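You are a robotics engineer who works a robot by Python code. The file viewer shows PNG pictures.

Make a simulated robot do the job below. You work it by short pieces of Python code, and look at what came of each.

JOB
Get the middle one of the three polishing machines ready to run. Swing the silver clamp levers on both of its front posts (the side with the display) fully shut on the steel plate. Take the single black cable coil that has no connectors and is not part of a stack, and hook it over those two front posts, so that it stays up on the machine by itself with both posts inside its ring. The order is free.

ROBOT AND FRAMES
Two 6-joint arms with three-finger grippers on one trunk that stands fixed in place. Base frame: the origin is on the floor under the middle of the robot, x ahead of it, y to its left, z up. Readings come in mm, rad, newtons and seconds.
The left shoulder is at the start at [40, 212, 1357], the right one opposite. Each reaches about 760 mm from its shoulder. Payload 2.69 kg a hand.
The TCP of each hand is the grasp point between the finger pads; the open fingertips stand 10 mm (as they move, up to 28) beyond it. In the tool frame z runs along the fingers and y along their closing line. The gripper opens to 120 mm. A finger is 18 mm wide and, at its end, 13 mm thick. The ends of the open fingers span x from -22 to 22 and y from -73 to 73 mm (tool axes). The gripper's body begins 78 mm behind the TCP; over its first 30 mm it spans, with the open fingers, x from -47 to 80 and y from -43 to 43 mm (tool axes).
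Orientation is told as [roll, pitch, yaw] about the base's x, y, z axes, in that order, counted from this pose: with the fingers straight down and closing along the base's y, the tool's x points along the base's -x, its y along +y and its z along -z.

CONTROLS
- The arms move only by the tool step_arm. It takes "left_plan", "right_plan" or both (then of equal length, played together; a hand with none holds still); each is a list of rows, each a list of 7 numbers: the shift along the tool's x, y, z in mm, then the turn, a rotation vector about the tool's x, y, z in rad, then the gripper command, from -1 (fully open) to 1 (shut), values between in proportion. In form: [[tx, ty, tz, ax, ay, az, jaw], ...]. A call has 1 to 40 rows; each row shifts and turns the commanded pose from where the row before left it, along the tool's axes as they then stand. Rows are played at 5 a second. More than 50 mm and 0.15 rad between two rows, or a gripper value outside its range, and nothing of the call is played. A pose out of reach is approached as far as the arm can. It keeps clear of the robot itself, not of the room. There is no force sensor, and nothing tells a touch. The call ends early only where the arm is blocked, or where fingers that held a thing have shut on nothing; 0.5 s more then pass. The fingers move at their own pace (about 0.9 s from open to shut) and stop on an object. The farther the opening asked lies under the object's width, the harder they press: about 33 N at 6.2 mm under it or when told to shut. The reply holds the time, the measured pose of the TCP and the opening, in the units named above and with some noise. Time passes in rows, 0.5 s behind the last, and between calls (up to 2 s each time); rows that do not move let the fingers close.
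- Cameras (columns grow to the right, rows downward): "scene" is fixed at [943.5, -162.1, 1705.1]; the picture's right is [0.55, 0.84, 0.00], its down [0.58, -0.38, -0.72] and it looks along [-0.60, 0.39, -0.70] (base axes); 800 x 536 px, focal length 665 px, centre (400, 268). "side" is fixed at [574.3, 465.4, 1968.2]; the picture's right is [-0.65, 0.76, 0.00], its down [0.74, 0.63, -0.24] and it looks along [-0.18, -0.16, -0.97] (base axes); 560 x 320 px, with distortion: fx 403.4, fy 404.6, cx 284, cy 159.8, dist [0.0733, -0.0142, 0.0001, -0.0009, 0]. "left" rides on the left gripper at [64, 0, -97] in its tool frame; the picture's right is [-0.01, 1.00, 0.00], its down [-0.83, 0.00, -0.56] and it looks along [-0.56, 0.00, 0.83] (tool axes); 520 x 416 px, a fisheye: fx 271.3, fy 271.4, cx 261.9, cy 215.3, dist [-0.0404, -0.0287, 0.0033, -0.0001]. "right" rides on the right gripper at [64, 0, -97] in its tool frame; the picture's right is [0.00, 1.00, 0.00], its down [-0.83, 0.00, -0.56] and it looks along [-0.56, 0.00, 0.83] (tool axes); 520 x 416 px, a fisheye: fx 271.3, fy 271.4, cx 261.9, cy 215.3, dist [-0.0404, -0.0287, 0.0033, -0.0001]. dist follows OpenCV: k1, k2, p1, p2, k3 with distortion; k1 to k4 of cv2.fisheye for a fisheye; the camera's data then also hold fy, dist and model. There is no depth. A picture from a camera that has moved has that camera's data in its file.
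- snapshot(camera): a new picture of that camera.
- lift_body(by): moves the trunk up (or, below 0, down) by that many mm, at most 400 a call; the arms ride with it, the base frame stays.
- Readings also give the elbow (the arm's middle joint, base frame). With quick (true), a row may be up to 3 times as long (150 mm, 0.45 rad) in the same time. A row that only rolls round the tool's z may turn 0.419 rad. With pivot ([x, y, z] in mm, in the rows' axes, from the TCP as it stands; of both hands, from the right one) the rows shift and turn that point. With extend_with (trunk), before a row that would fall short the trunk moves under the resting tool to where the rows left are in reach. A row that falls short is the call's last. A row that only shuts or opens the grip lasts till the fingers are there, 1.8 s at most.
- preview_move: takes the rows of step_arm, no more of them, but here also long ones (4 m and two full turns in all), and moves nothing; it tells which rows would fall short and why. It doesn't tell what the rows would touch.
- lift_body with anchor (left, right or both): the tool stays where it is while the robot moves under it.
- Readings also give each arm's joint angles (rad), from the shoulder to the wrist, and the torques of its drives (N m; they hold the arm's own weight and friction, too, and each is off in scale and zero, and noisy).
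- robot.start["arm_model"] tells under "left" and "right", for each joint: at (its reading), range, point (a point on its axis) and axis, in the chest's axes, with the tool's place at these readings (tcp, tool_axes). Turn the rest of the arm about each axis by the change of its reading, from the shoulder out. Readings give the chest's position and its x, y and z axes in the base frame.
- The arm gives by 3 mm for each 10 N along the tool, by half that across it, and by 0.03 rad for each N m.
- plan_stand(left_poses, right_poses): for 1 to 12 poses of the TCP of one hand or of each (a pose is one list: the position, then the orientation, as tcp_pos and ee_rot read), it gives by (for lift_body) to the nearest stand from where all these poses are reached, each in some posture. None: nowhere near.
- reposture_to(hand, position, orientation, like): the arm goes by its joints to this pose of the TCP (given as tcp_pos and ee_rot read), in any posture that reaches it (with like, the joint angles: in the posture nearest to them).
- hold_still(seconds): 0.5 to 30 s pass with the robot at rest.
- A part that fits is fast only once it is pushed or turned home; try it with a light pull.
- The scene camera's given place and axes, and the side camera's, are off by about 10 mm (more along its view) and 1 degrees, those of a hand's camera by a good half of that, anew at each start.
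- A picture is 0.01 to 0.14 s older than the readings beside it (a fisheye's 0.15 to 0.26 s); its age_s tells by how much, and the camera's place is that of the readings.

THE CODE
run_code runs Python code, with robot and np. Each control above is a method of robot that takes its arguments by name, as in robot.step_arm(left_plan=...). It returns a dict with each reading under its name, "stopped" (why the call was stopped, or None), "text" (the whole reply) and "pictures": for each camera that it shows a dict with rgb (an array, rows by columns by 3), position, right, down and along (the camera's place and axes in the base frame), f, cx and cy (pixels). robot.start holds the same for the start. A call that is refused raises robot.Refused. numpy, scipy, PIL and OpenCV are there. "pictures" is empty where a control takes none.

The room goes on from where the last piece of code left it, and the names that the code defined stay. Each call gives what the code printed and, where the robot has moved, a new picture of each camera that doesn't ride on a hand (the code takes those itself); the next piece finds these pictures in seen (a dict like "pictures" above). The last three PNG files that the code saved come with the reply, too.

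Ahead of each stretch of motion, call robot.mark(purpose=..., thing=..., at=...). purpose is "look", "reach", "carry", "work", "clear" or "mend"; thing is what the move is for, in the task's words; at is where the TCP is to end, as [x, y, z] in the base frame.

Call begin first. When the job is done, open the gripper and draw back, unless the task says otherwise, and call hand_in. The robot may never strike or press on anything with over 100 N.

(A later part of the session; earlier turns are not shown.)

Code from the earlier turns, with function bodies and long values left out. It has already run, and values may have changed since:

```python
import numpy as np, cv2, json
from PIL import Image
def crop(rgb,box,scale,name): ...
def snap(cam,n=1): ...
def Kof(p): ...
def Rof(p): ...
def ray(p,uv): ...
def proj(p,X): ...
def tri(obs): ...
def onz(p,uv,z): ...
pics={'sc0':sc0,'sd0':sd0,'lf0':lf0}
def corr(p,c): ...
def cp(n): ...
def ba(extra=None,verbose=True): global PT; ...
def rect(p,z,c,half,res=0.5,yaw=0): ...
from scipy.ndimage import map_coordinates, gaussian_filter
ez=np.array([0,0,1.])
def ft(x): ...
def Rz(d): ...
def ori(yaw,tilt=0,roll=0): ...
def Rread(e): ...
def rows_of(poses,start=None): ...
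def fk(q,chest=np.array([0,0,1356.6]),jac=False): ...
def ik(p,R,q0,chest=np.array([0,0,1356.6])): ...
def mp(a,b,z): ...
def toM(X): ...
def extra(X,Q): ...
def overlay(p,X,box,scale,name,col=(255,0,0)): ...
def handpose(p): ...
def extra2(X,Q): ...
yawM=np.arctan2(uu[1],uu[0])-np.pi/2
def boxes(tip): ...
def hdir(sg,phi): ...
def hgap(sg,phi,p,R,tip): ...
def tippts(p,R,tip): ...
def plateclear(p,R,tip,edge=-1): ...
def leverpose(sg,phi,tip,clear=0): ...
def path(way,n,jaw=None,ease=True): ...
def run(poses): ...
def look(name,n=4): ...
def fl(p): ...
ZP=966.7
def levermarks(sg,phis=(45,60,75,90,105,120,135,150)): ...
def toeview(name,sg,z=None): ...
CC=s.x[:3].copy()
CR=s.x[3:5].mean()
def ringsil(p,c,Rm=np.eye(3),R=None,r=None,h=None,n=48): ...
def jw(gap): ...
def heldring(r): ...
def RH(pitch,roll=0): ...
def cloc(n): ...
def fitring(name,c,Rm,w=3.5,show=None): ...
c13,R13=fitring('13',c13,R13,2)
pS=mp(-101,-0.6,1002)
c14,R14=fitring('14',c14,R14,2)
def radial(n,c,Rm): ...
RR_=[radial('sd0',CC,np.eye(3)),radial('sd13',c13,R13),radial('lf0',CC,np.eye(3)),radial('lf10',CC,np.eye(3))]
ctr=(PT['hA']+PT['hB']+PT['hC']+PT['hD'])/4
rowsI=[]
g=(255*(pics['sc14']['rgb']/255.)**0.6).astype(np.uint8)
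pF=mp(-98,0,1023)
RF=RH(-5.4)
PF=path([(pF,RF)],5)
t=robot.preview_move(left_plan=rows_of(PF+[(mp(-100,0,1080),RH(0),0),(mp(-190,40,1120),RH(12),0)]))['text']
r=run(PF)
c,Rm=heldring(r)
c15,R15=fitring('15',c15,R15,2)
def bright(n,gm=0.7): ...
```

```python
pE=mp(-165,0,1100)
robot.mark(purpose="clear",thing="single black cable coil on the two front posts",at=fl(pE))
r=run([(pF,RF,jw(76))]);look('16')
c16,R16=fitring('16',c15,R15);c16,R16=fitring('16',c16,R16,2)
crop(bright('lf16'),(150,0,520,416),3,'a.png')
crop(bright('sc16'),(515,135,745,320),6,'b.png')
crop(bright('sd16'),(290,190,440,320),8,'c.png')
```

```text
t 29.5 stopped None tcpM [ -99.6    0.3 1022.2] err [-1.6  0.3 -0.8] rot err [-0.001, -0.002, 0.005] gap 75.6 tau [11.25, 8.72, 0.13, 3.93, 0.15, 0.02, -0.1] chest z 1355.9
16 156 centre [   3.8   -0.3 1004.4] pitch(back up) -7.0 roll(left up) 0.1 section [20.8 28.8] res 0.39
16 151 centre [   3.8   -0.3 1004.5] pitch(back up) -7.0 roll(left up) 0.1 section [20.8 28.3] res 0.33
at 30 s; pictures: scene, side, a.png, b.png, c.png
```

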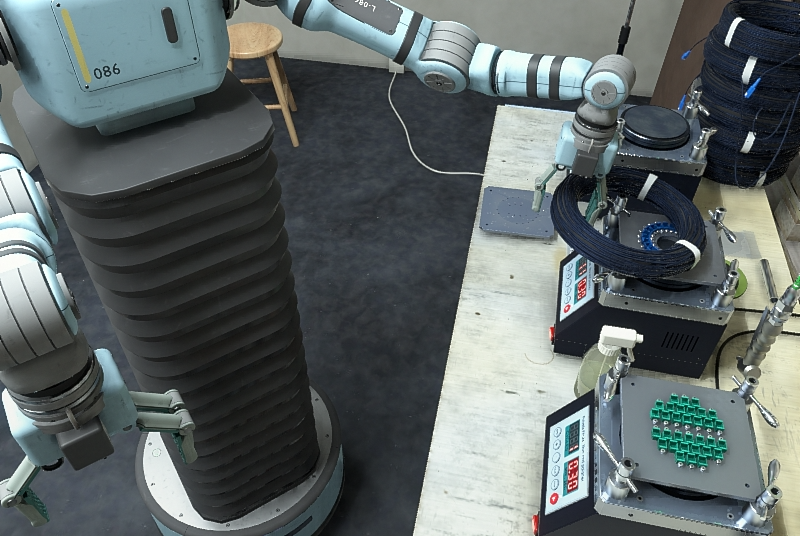

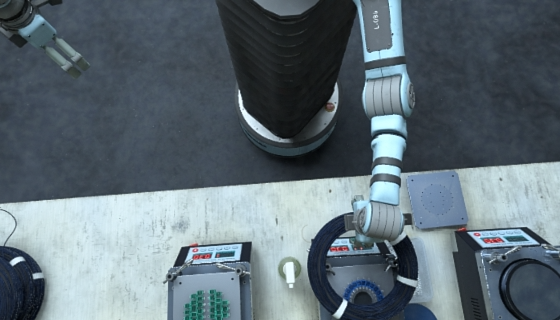

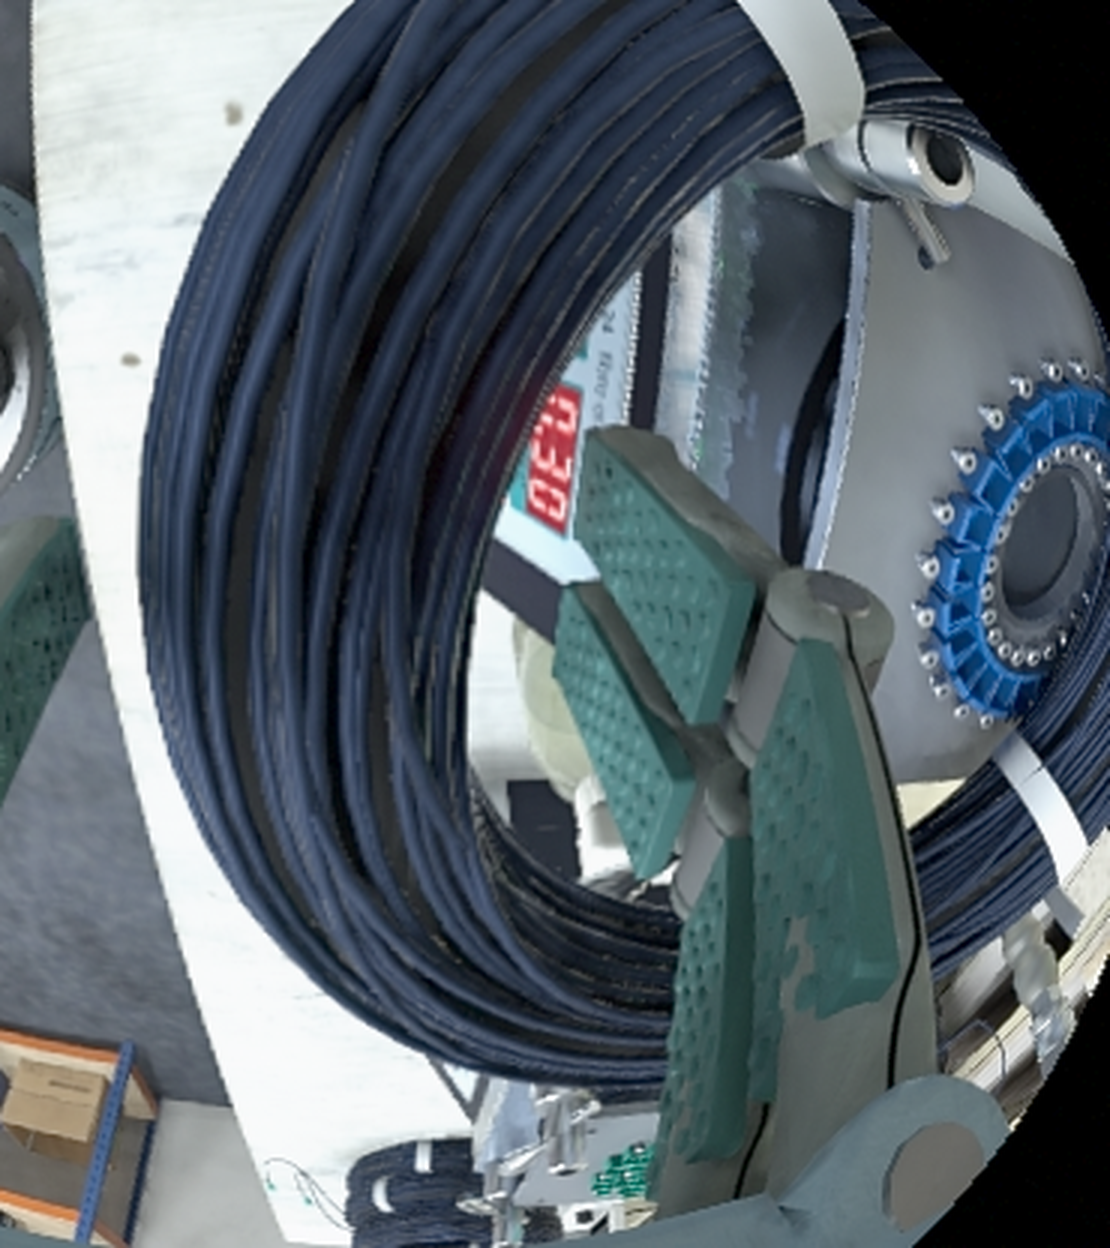

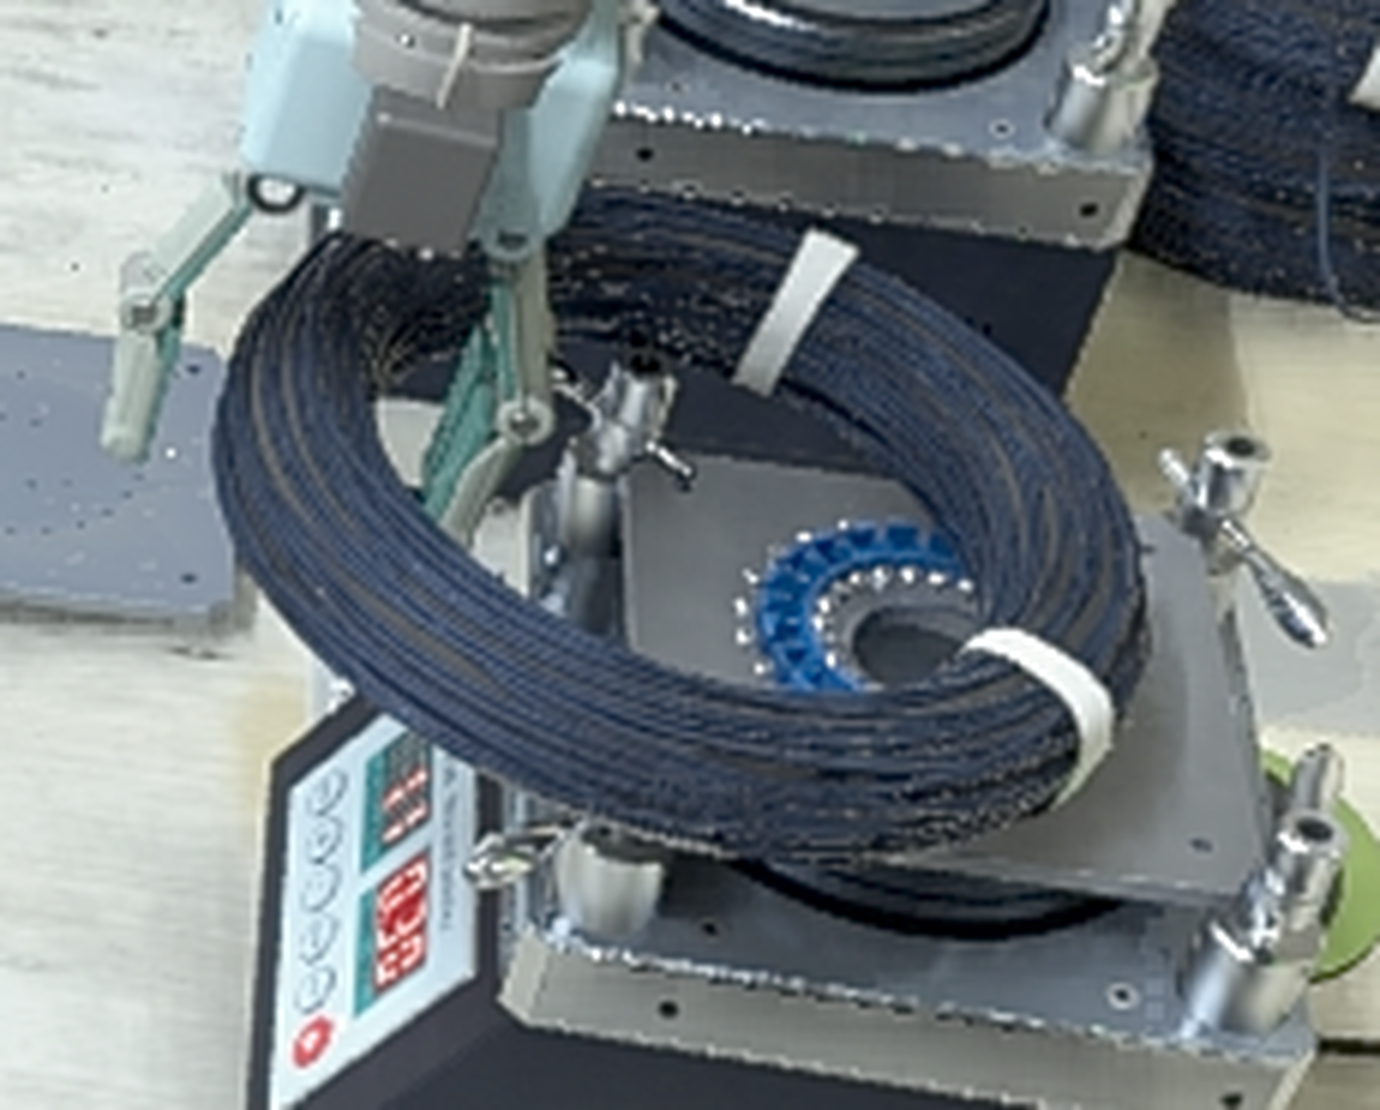

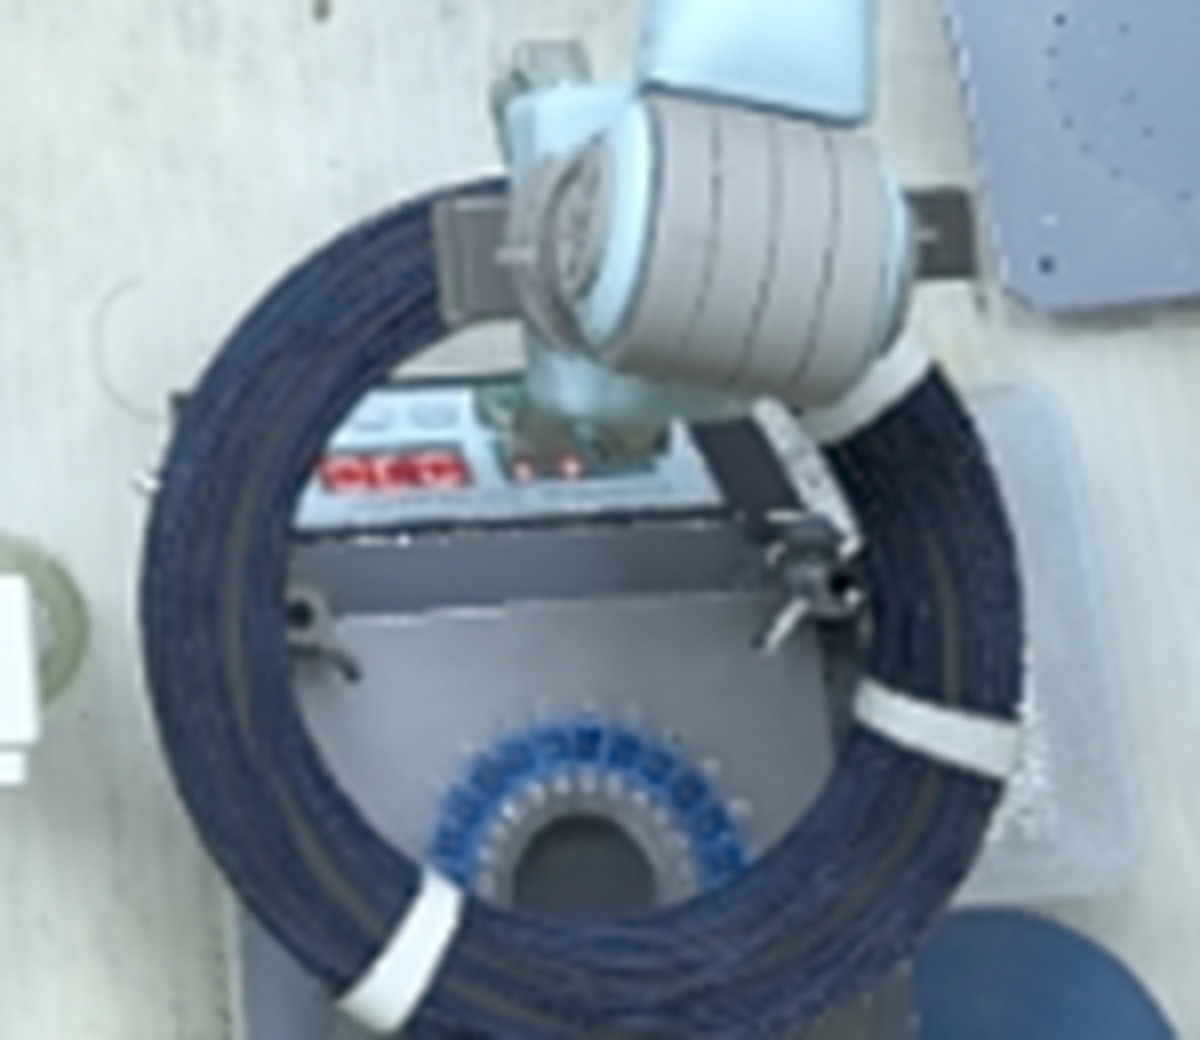

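```python
for pE,pt_ in [(mp(-165,-30,1140),8),(mp(-145,-30,1135),7),(mp(-130,-20,1125),7),(mp(-120,-10,1110),5)]:
    n=9;PE=path([(mp(-97,0,1078),RH(0)),(pE,RH(pt_))],n,jaw=np.interp(np.arange(n),[0,4],[jw(84),-1]))
    t=robot.preview_move(left_plan=rows_of(PE))['text'];print(toM(pE),t)
    if 'every row' in t: break
if 'every row' in t:
    robot.mark(purpose="clear",thing="single black cable coil on the two front posts",at=fl(pE))
    r=run(PE);look('17')
    c17,R17=fitring('17',c16,R16);c17,R17=fitring('17',c17,R17,2)
    crop(bright('lf17'),(150,0,520,416),3,'a.png')
    crop(bright('sc17'),(515,135,745,320),6,'b.png')
    Image.fromarray(np.vstack([toeview('17',1),toeview('17',-1)])).save('c.png')
```

```text
[-165.  -30. 1140.] left hand would fall short: row 7 (row 7: joint 5 at its end (1 is at the shoulder); short by 23.0 mm and 0.017 rad; another posture of the arm reaches the last pose; with extend_with the robot looks for a place from which the rows are in reach)
[-145.  -30. 1135.] left hand would fall short: row 7 (row 7: joint 5 at its end (1 is at the shoulder); short by 11.0 mm and 0.017 rad; another posture of the arm reaches the last pose; with extend_with the robot looks for a place from which the rows are in reach)
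[-130.  -20. 1125.] every row is in reach
t 31.9 stopped None tcpM [-130.1  -18.4 1122.6] err [-0.1  1.6 -2.4] rot err [-0.007, -0.005, 0.002] gap 119.5 tau [9.74, 9.46, 0.17, 2.46, 0.01, 0.11, -0.06] chest z 1357.3
17 197 centre [   3.7   -0.3 1004.5] pitch(back up) -7.0 roll(left up) 0.2 section [20.7 28.9] res 0.39
17 189 centre [   3.7   -0.4 1004.5] pitch(back up) -7.1 roll(left up) 0.3 section [20.7 28.7] res 0.36
at 32 s; pictures: scene, side, a.png, b.png, c.png
```

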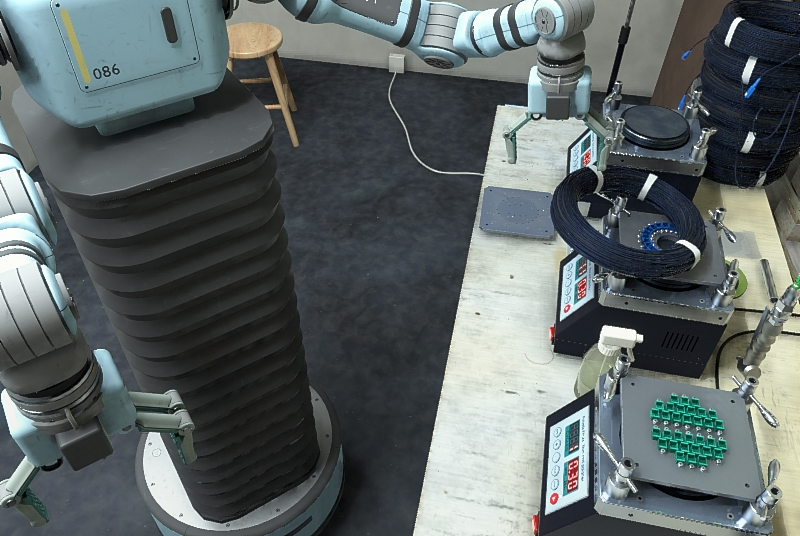

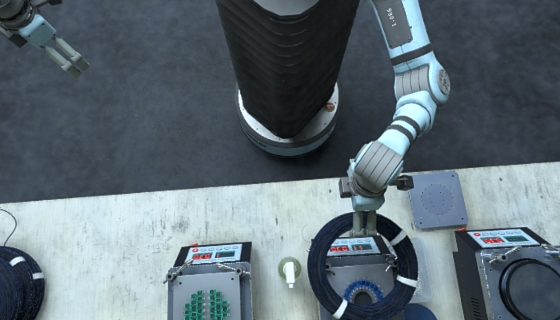

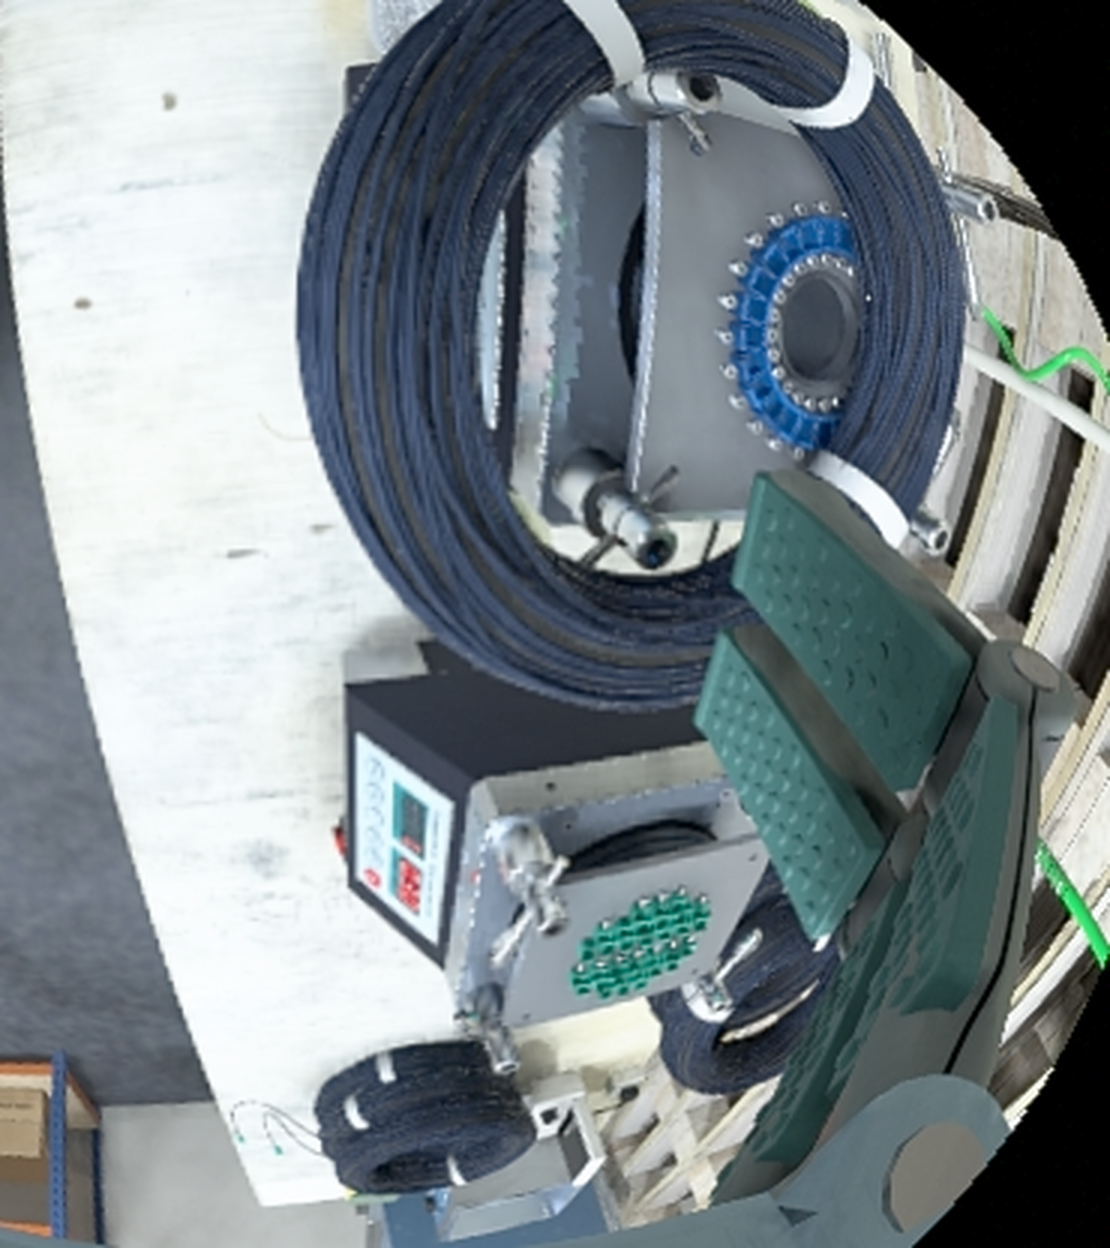

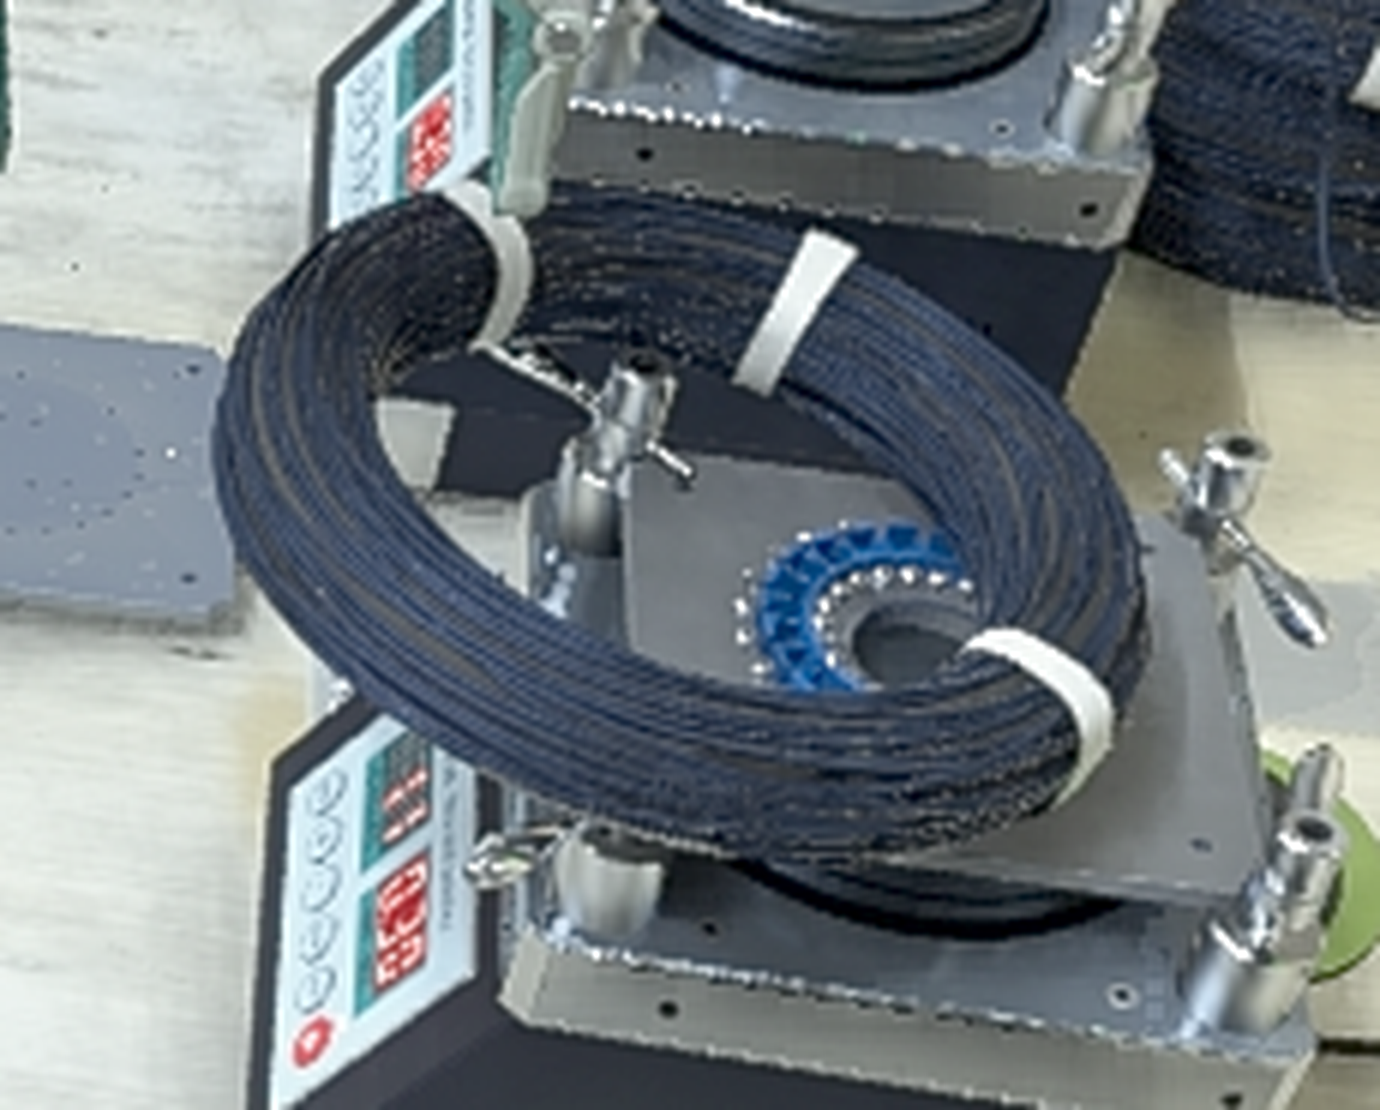

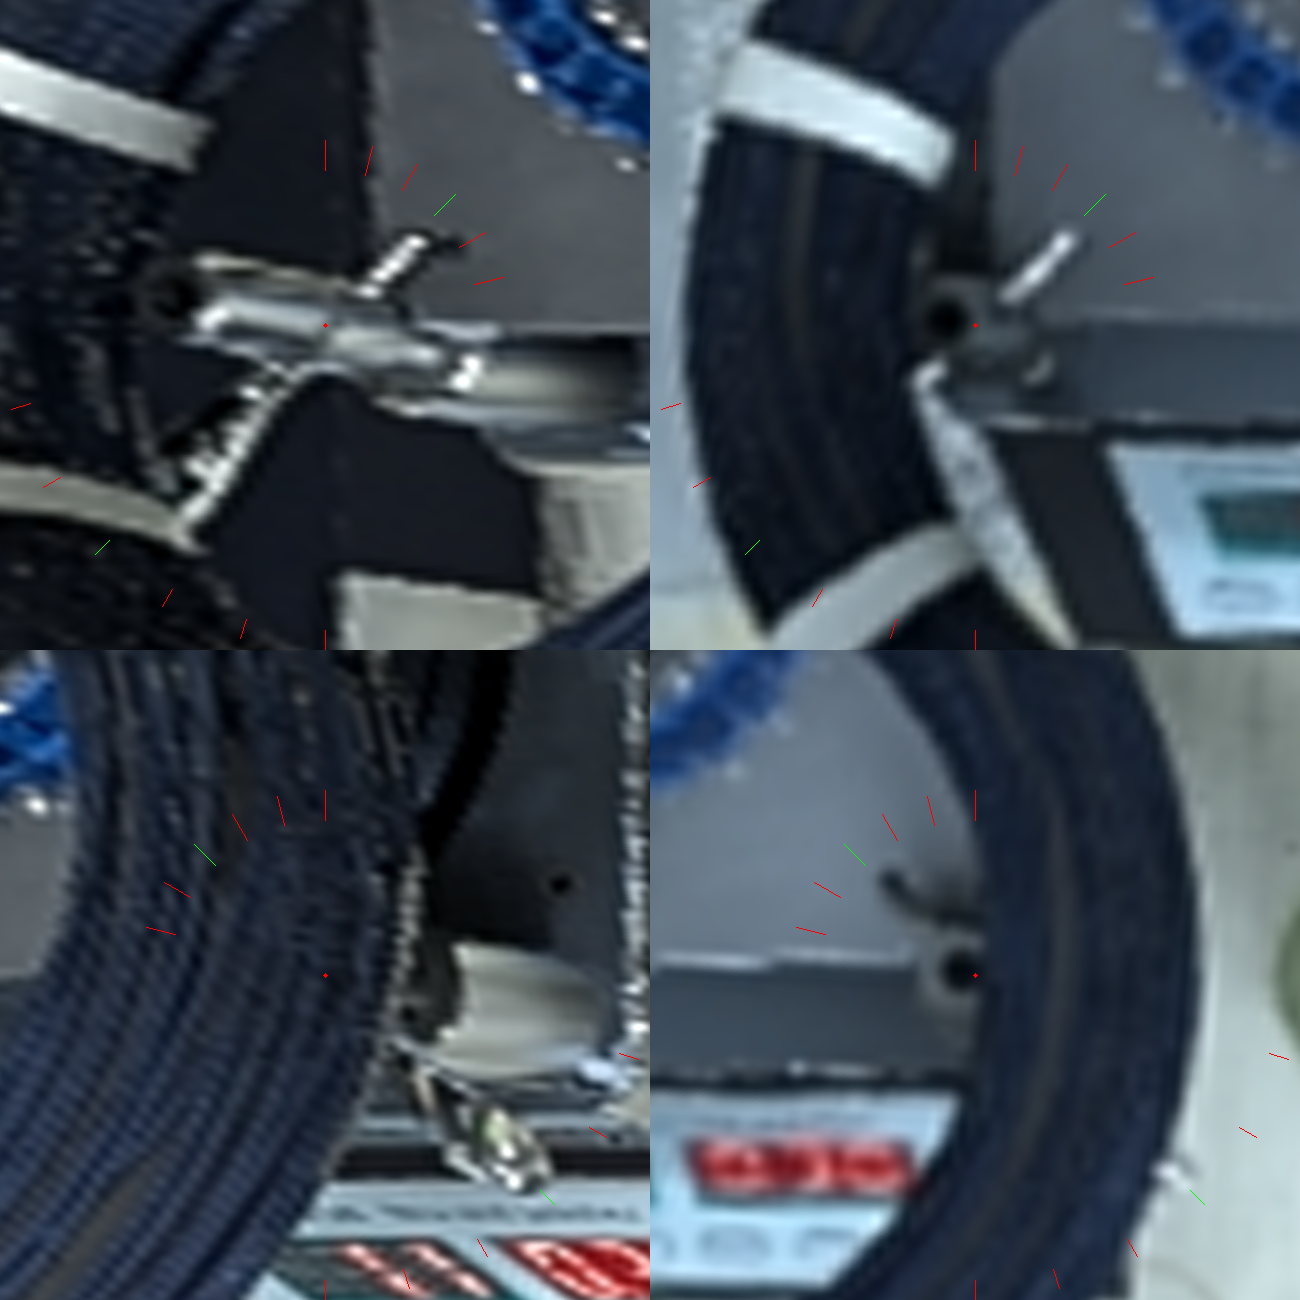

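```python
look('18',6)
def cen(n,box):
    x0,y0,x1,y1=box;g=pics[n]['rgb'][y0:y1,x0:x1].min(2).astype(float);w=np.clip(g-0.62*g.max(),0,None);Y,X=np.mgrid[y0:y1,x0:x1];return [round(float((w*X).sum()/w.sum()),2),round(float((w*Y).sum()/w.sum()),2)]
for n in('16','17','18'): print(n,cen('sc'+n,(635,172,660,203)),cen('sc'+n,(678,236,704,262)),cen('sd'+n,(331,297,351,320)))
d=[np.clip(np.abs(pics[c+'18']['rgb'].astype(float)-pics[c+'0']['rgb']).max(2)*3,0,255).astype(np.uint8) for c in('sc','sd')]
Image.fromarray(np.hstack([d[0],np.pad(d[1],((0,216),(0,0)))])).save('a.png')
crop(bright('sd18'),(290,190,440,320),7,'b.png')
for k in 'AB': L=R17.T@(PT[k]-c17);print(k,'radial',round(np.hypot(*L[:2]),1),'axial',round(L[2],1))
```

```text
16 [649.82, 180.64] [689.24, 245.97] [341.17, 308.51]
17 [649.09, 181.96] [689.17, 245.93] [341.17, 308.51]
18 [649.09, 181.96] [689.17, 245.93] [341.17, 308.51]
A radial 78.5 axial -10.7
B radial 79.1 axial -11.7
at 32 s; pictures: a.png, b.png
```

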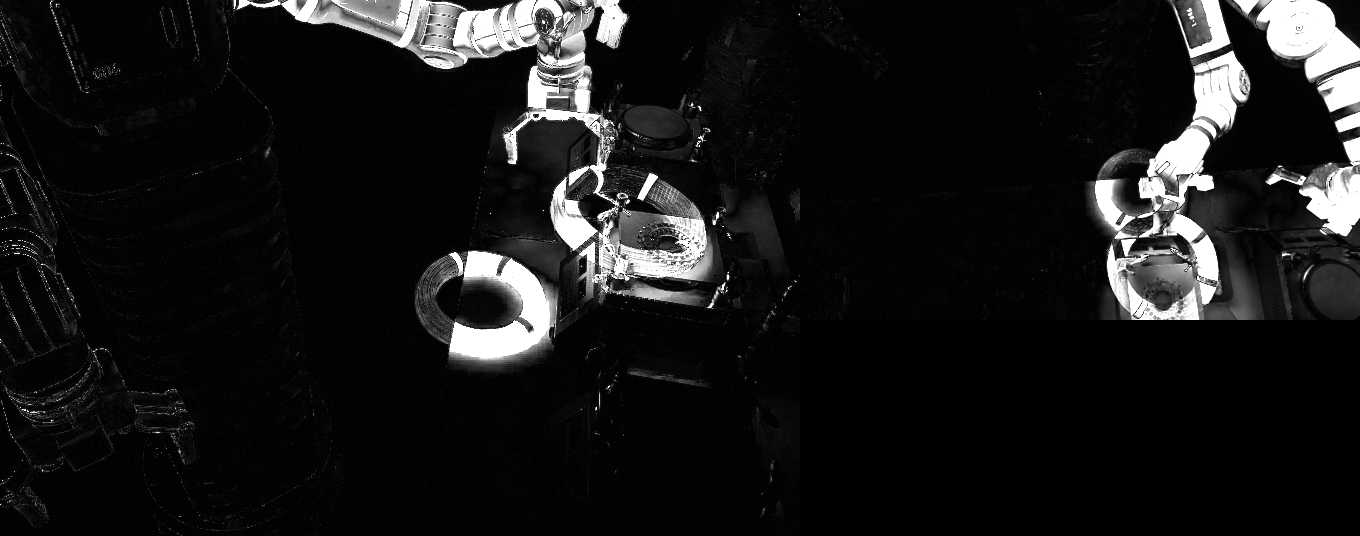

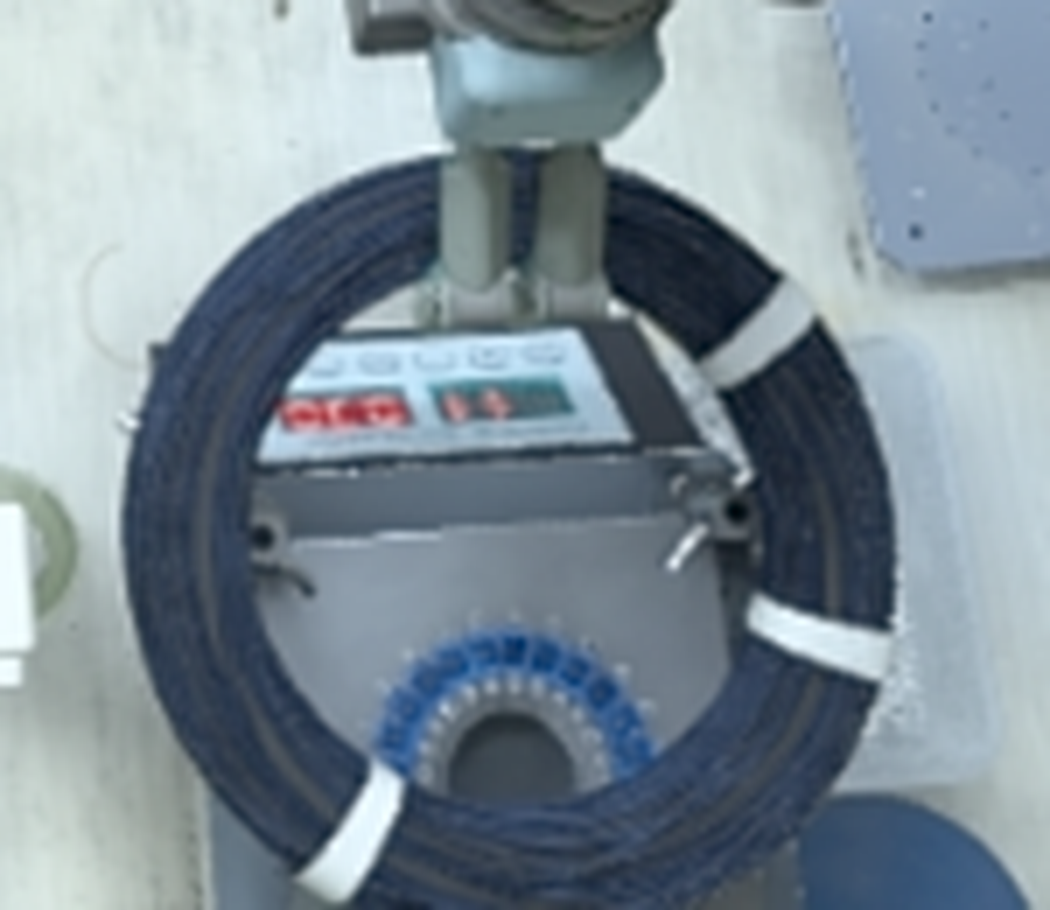

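Request:
hand_in()

```text
Handed in.
```

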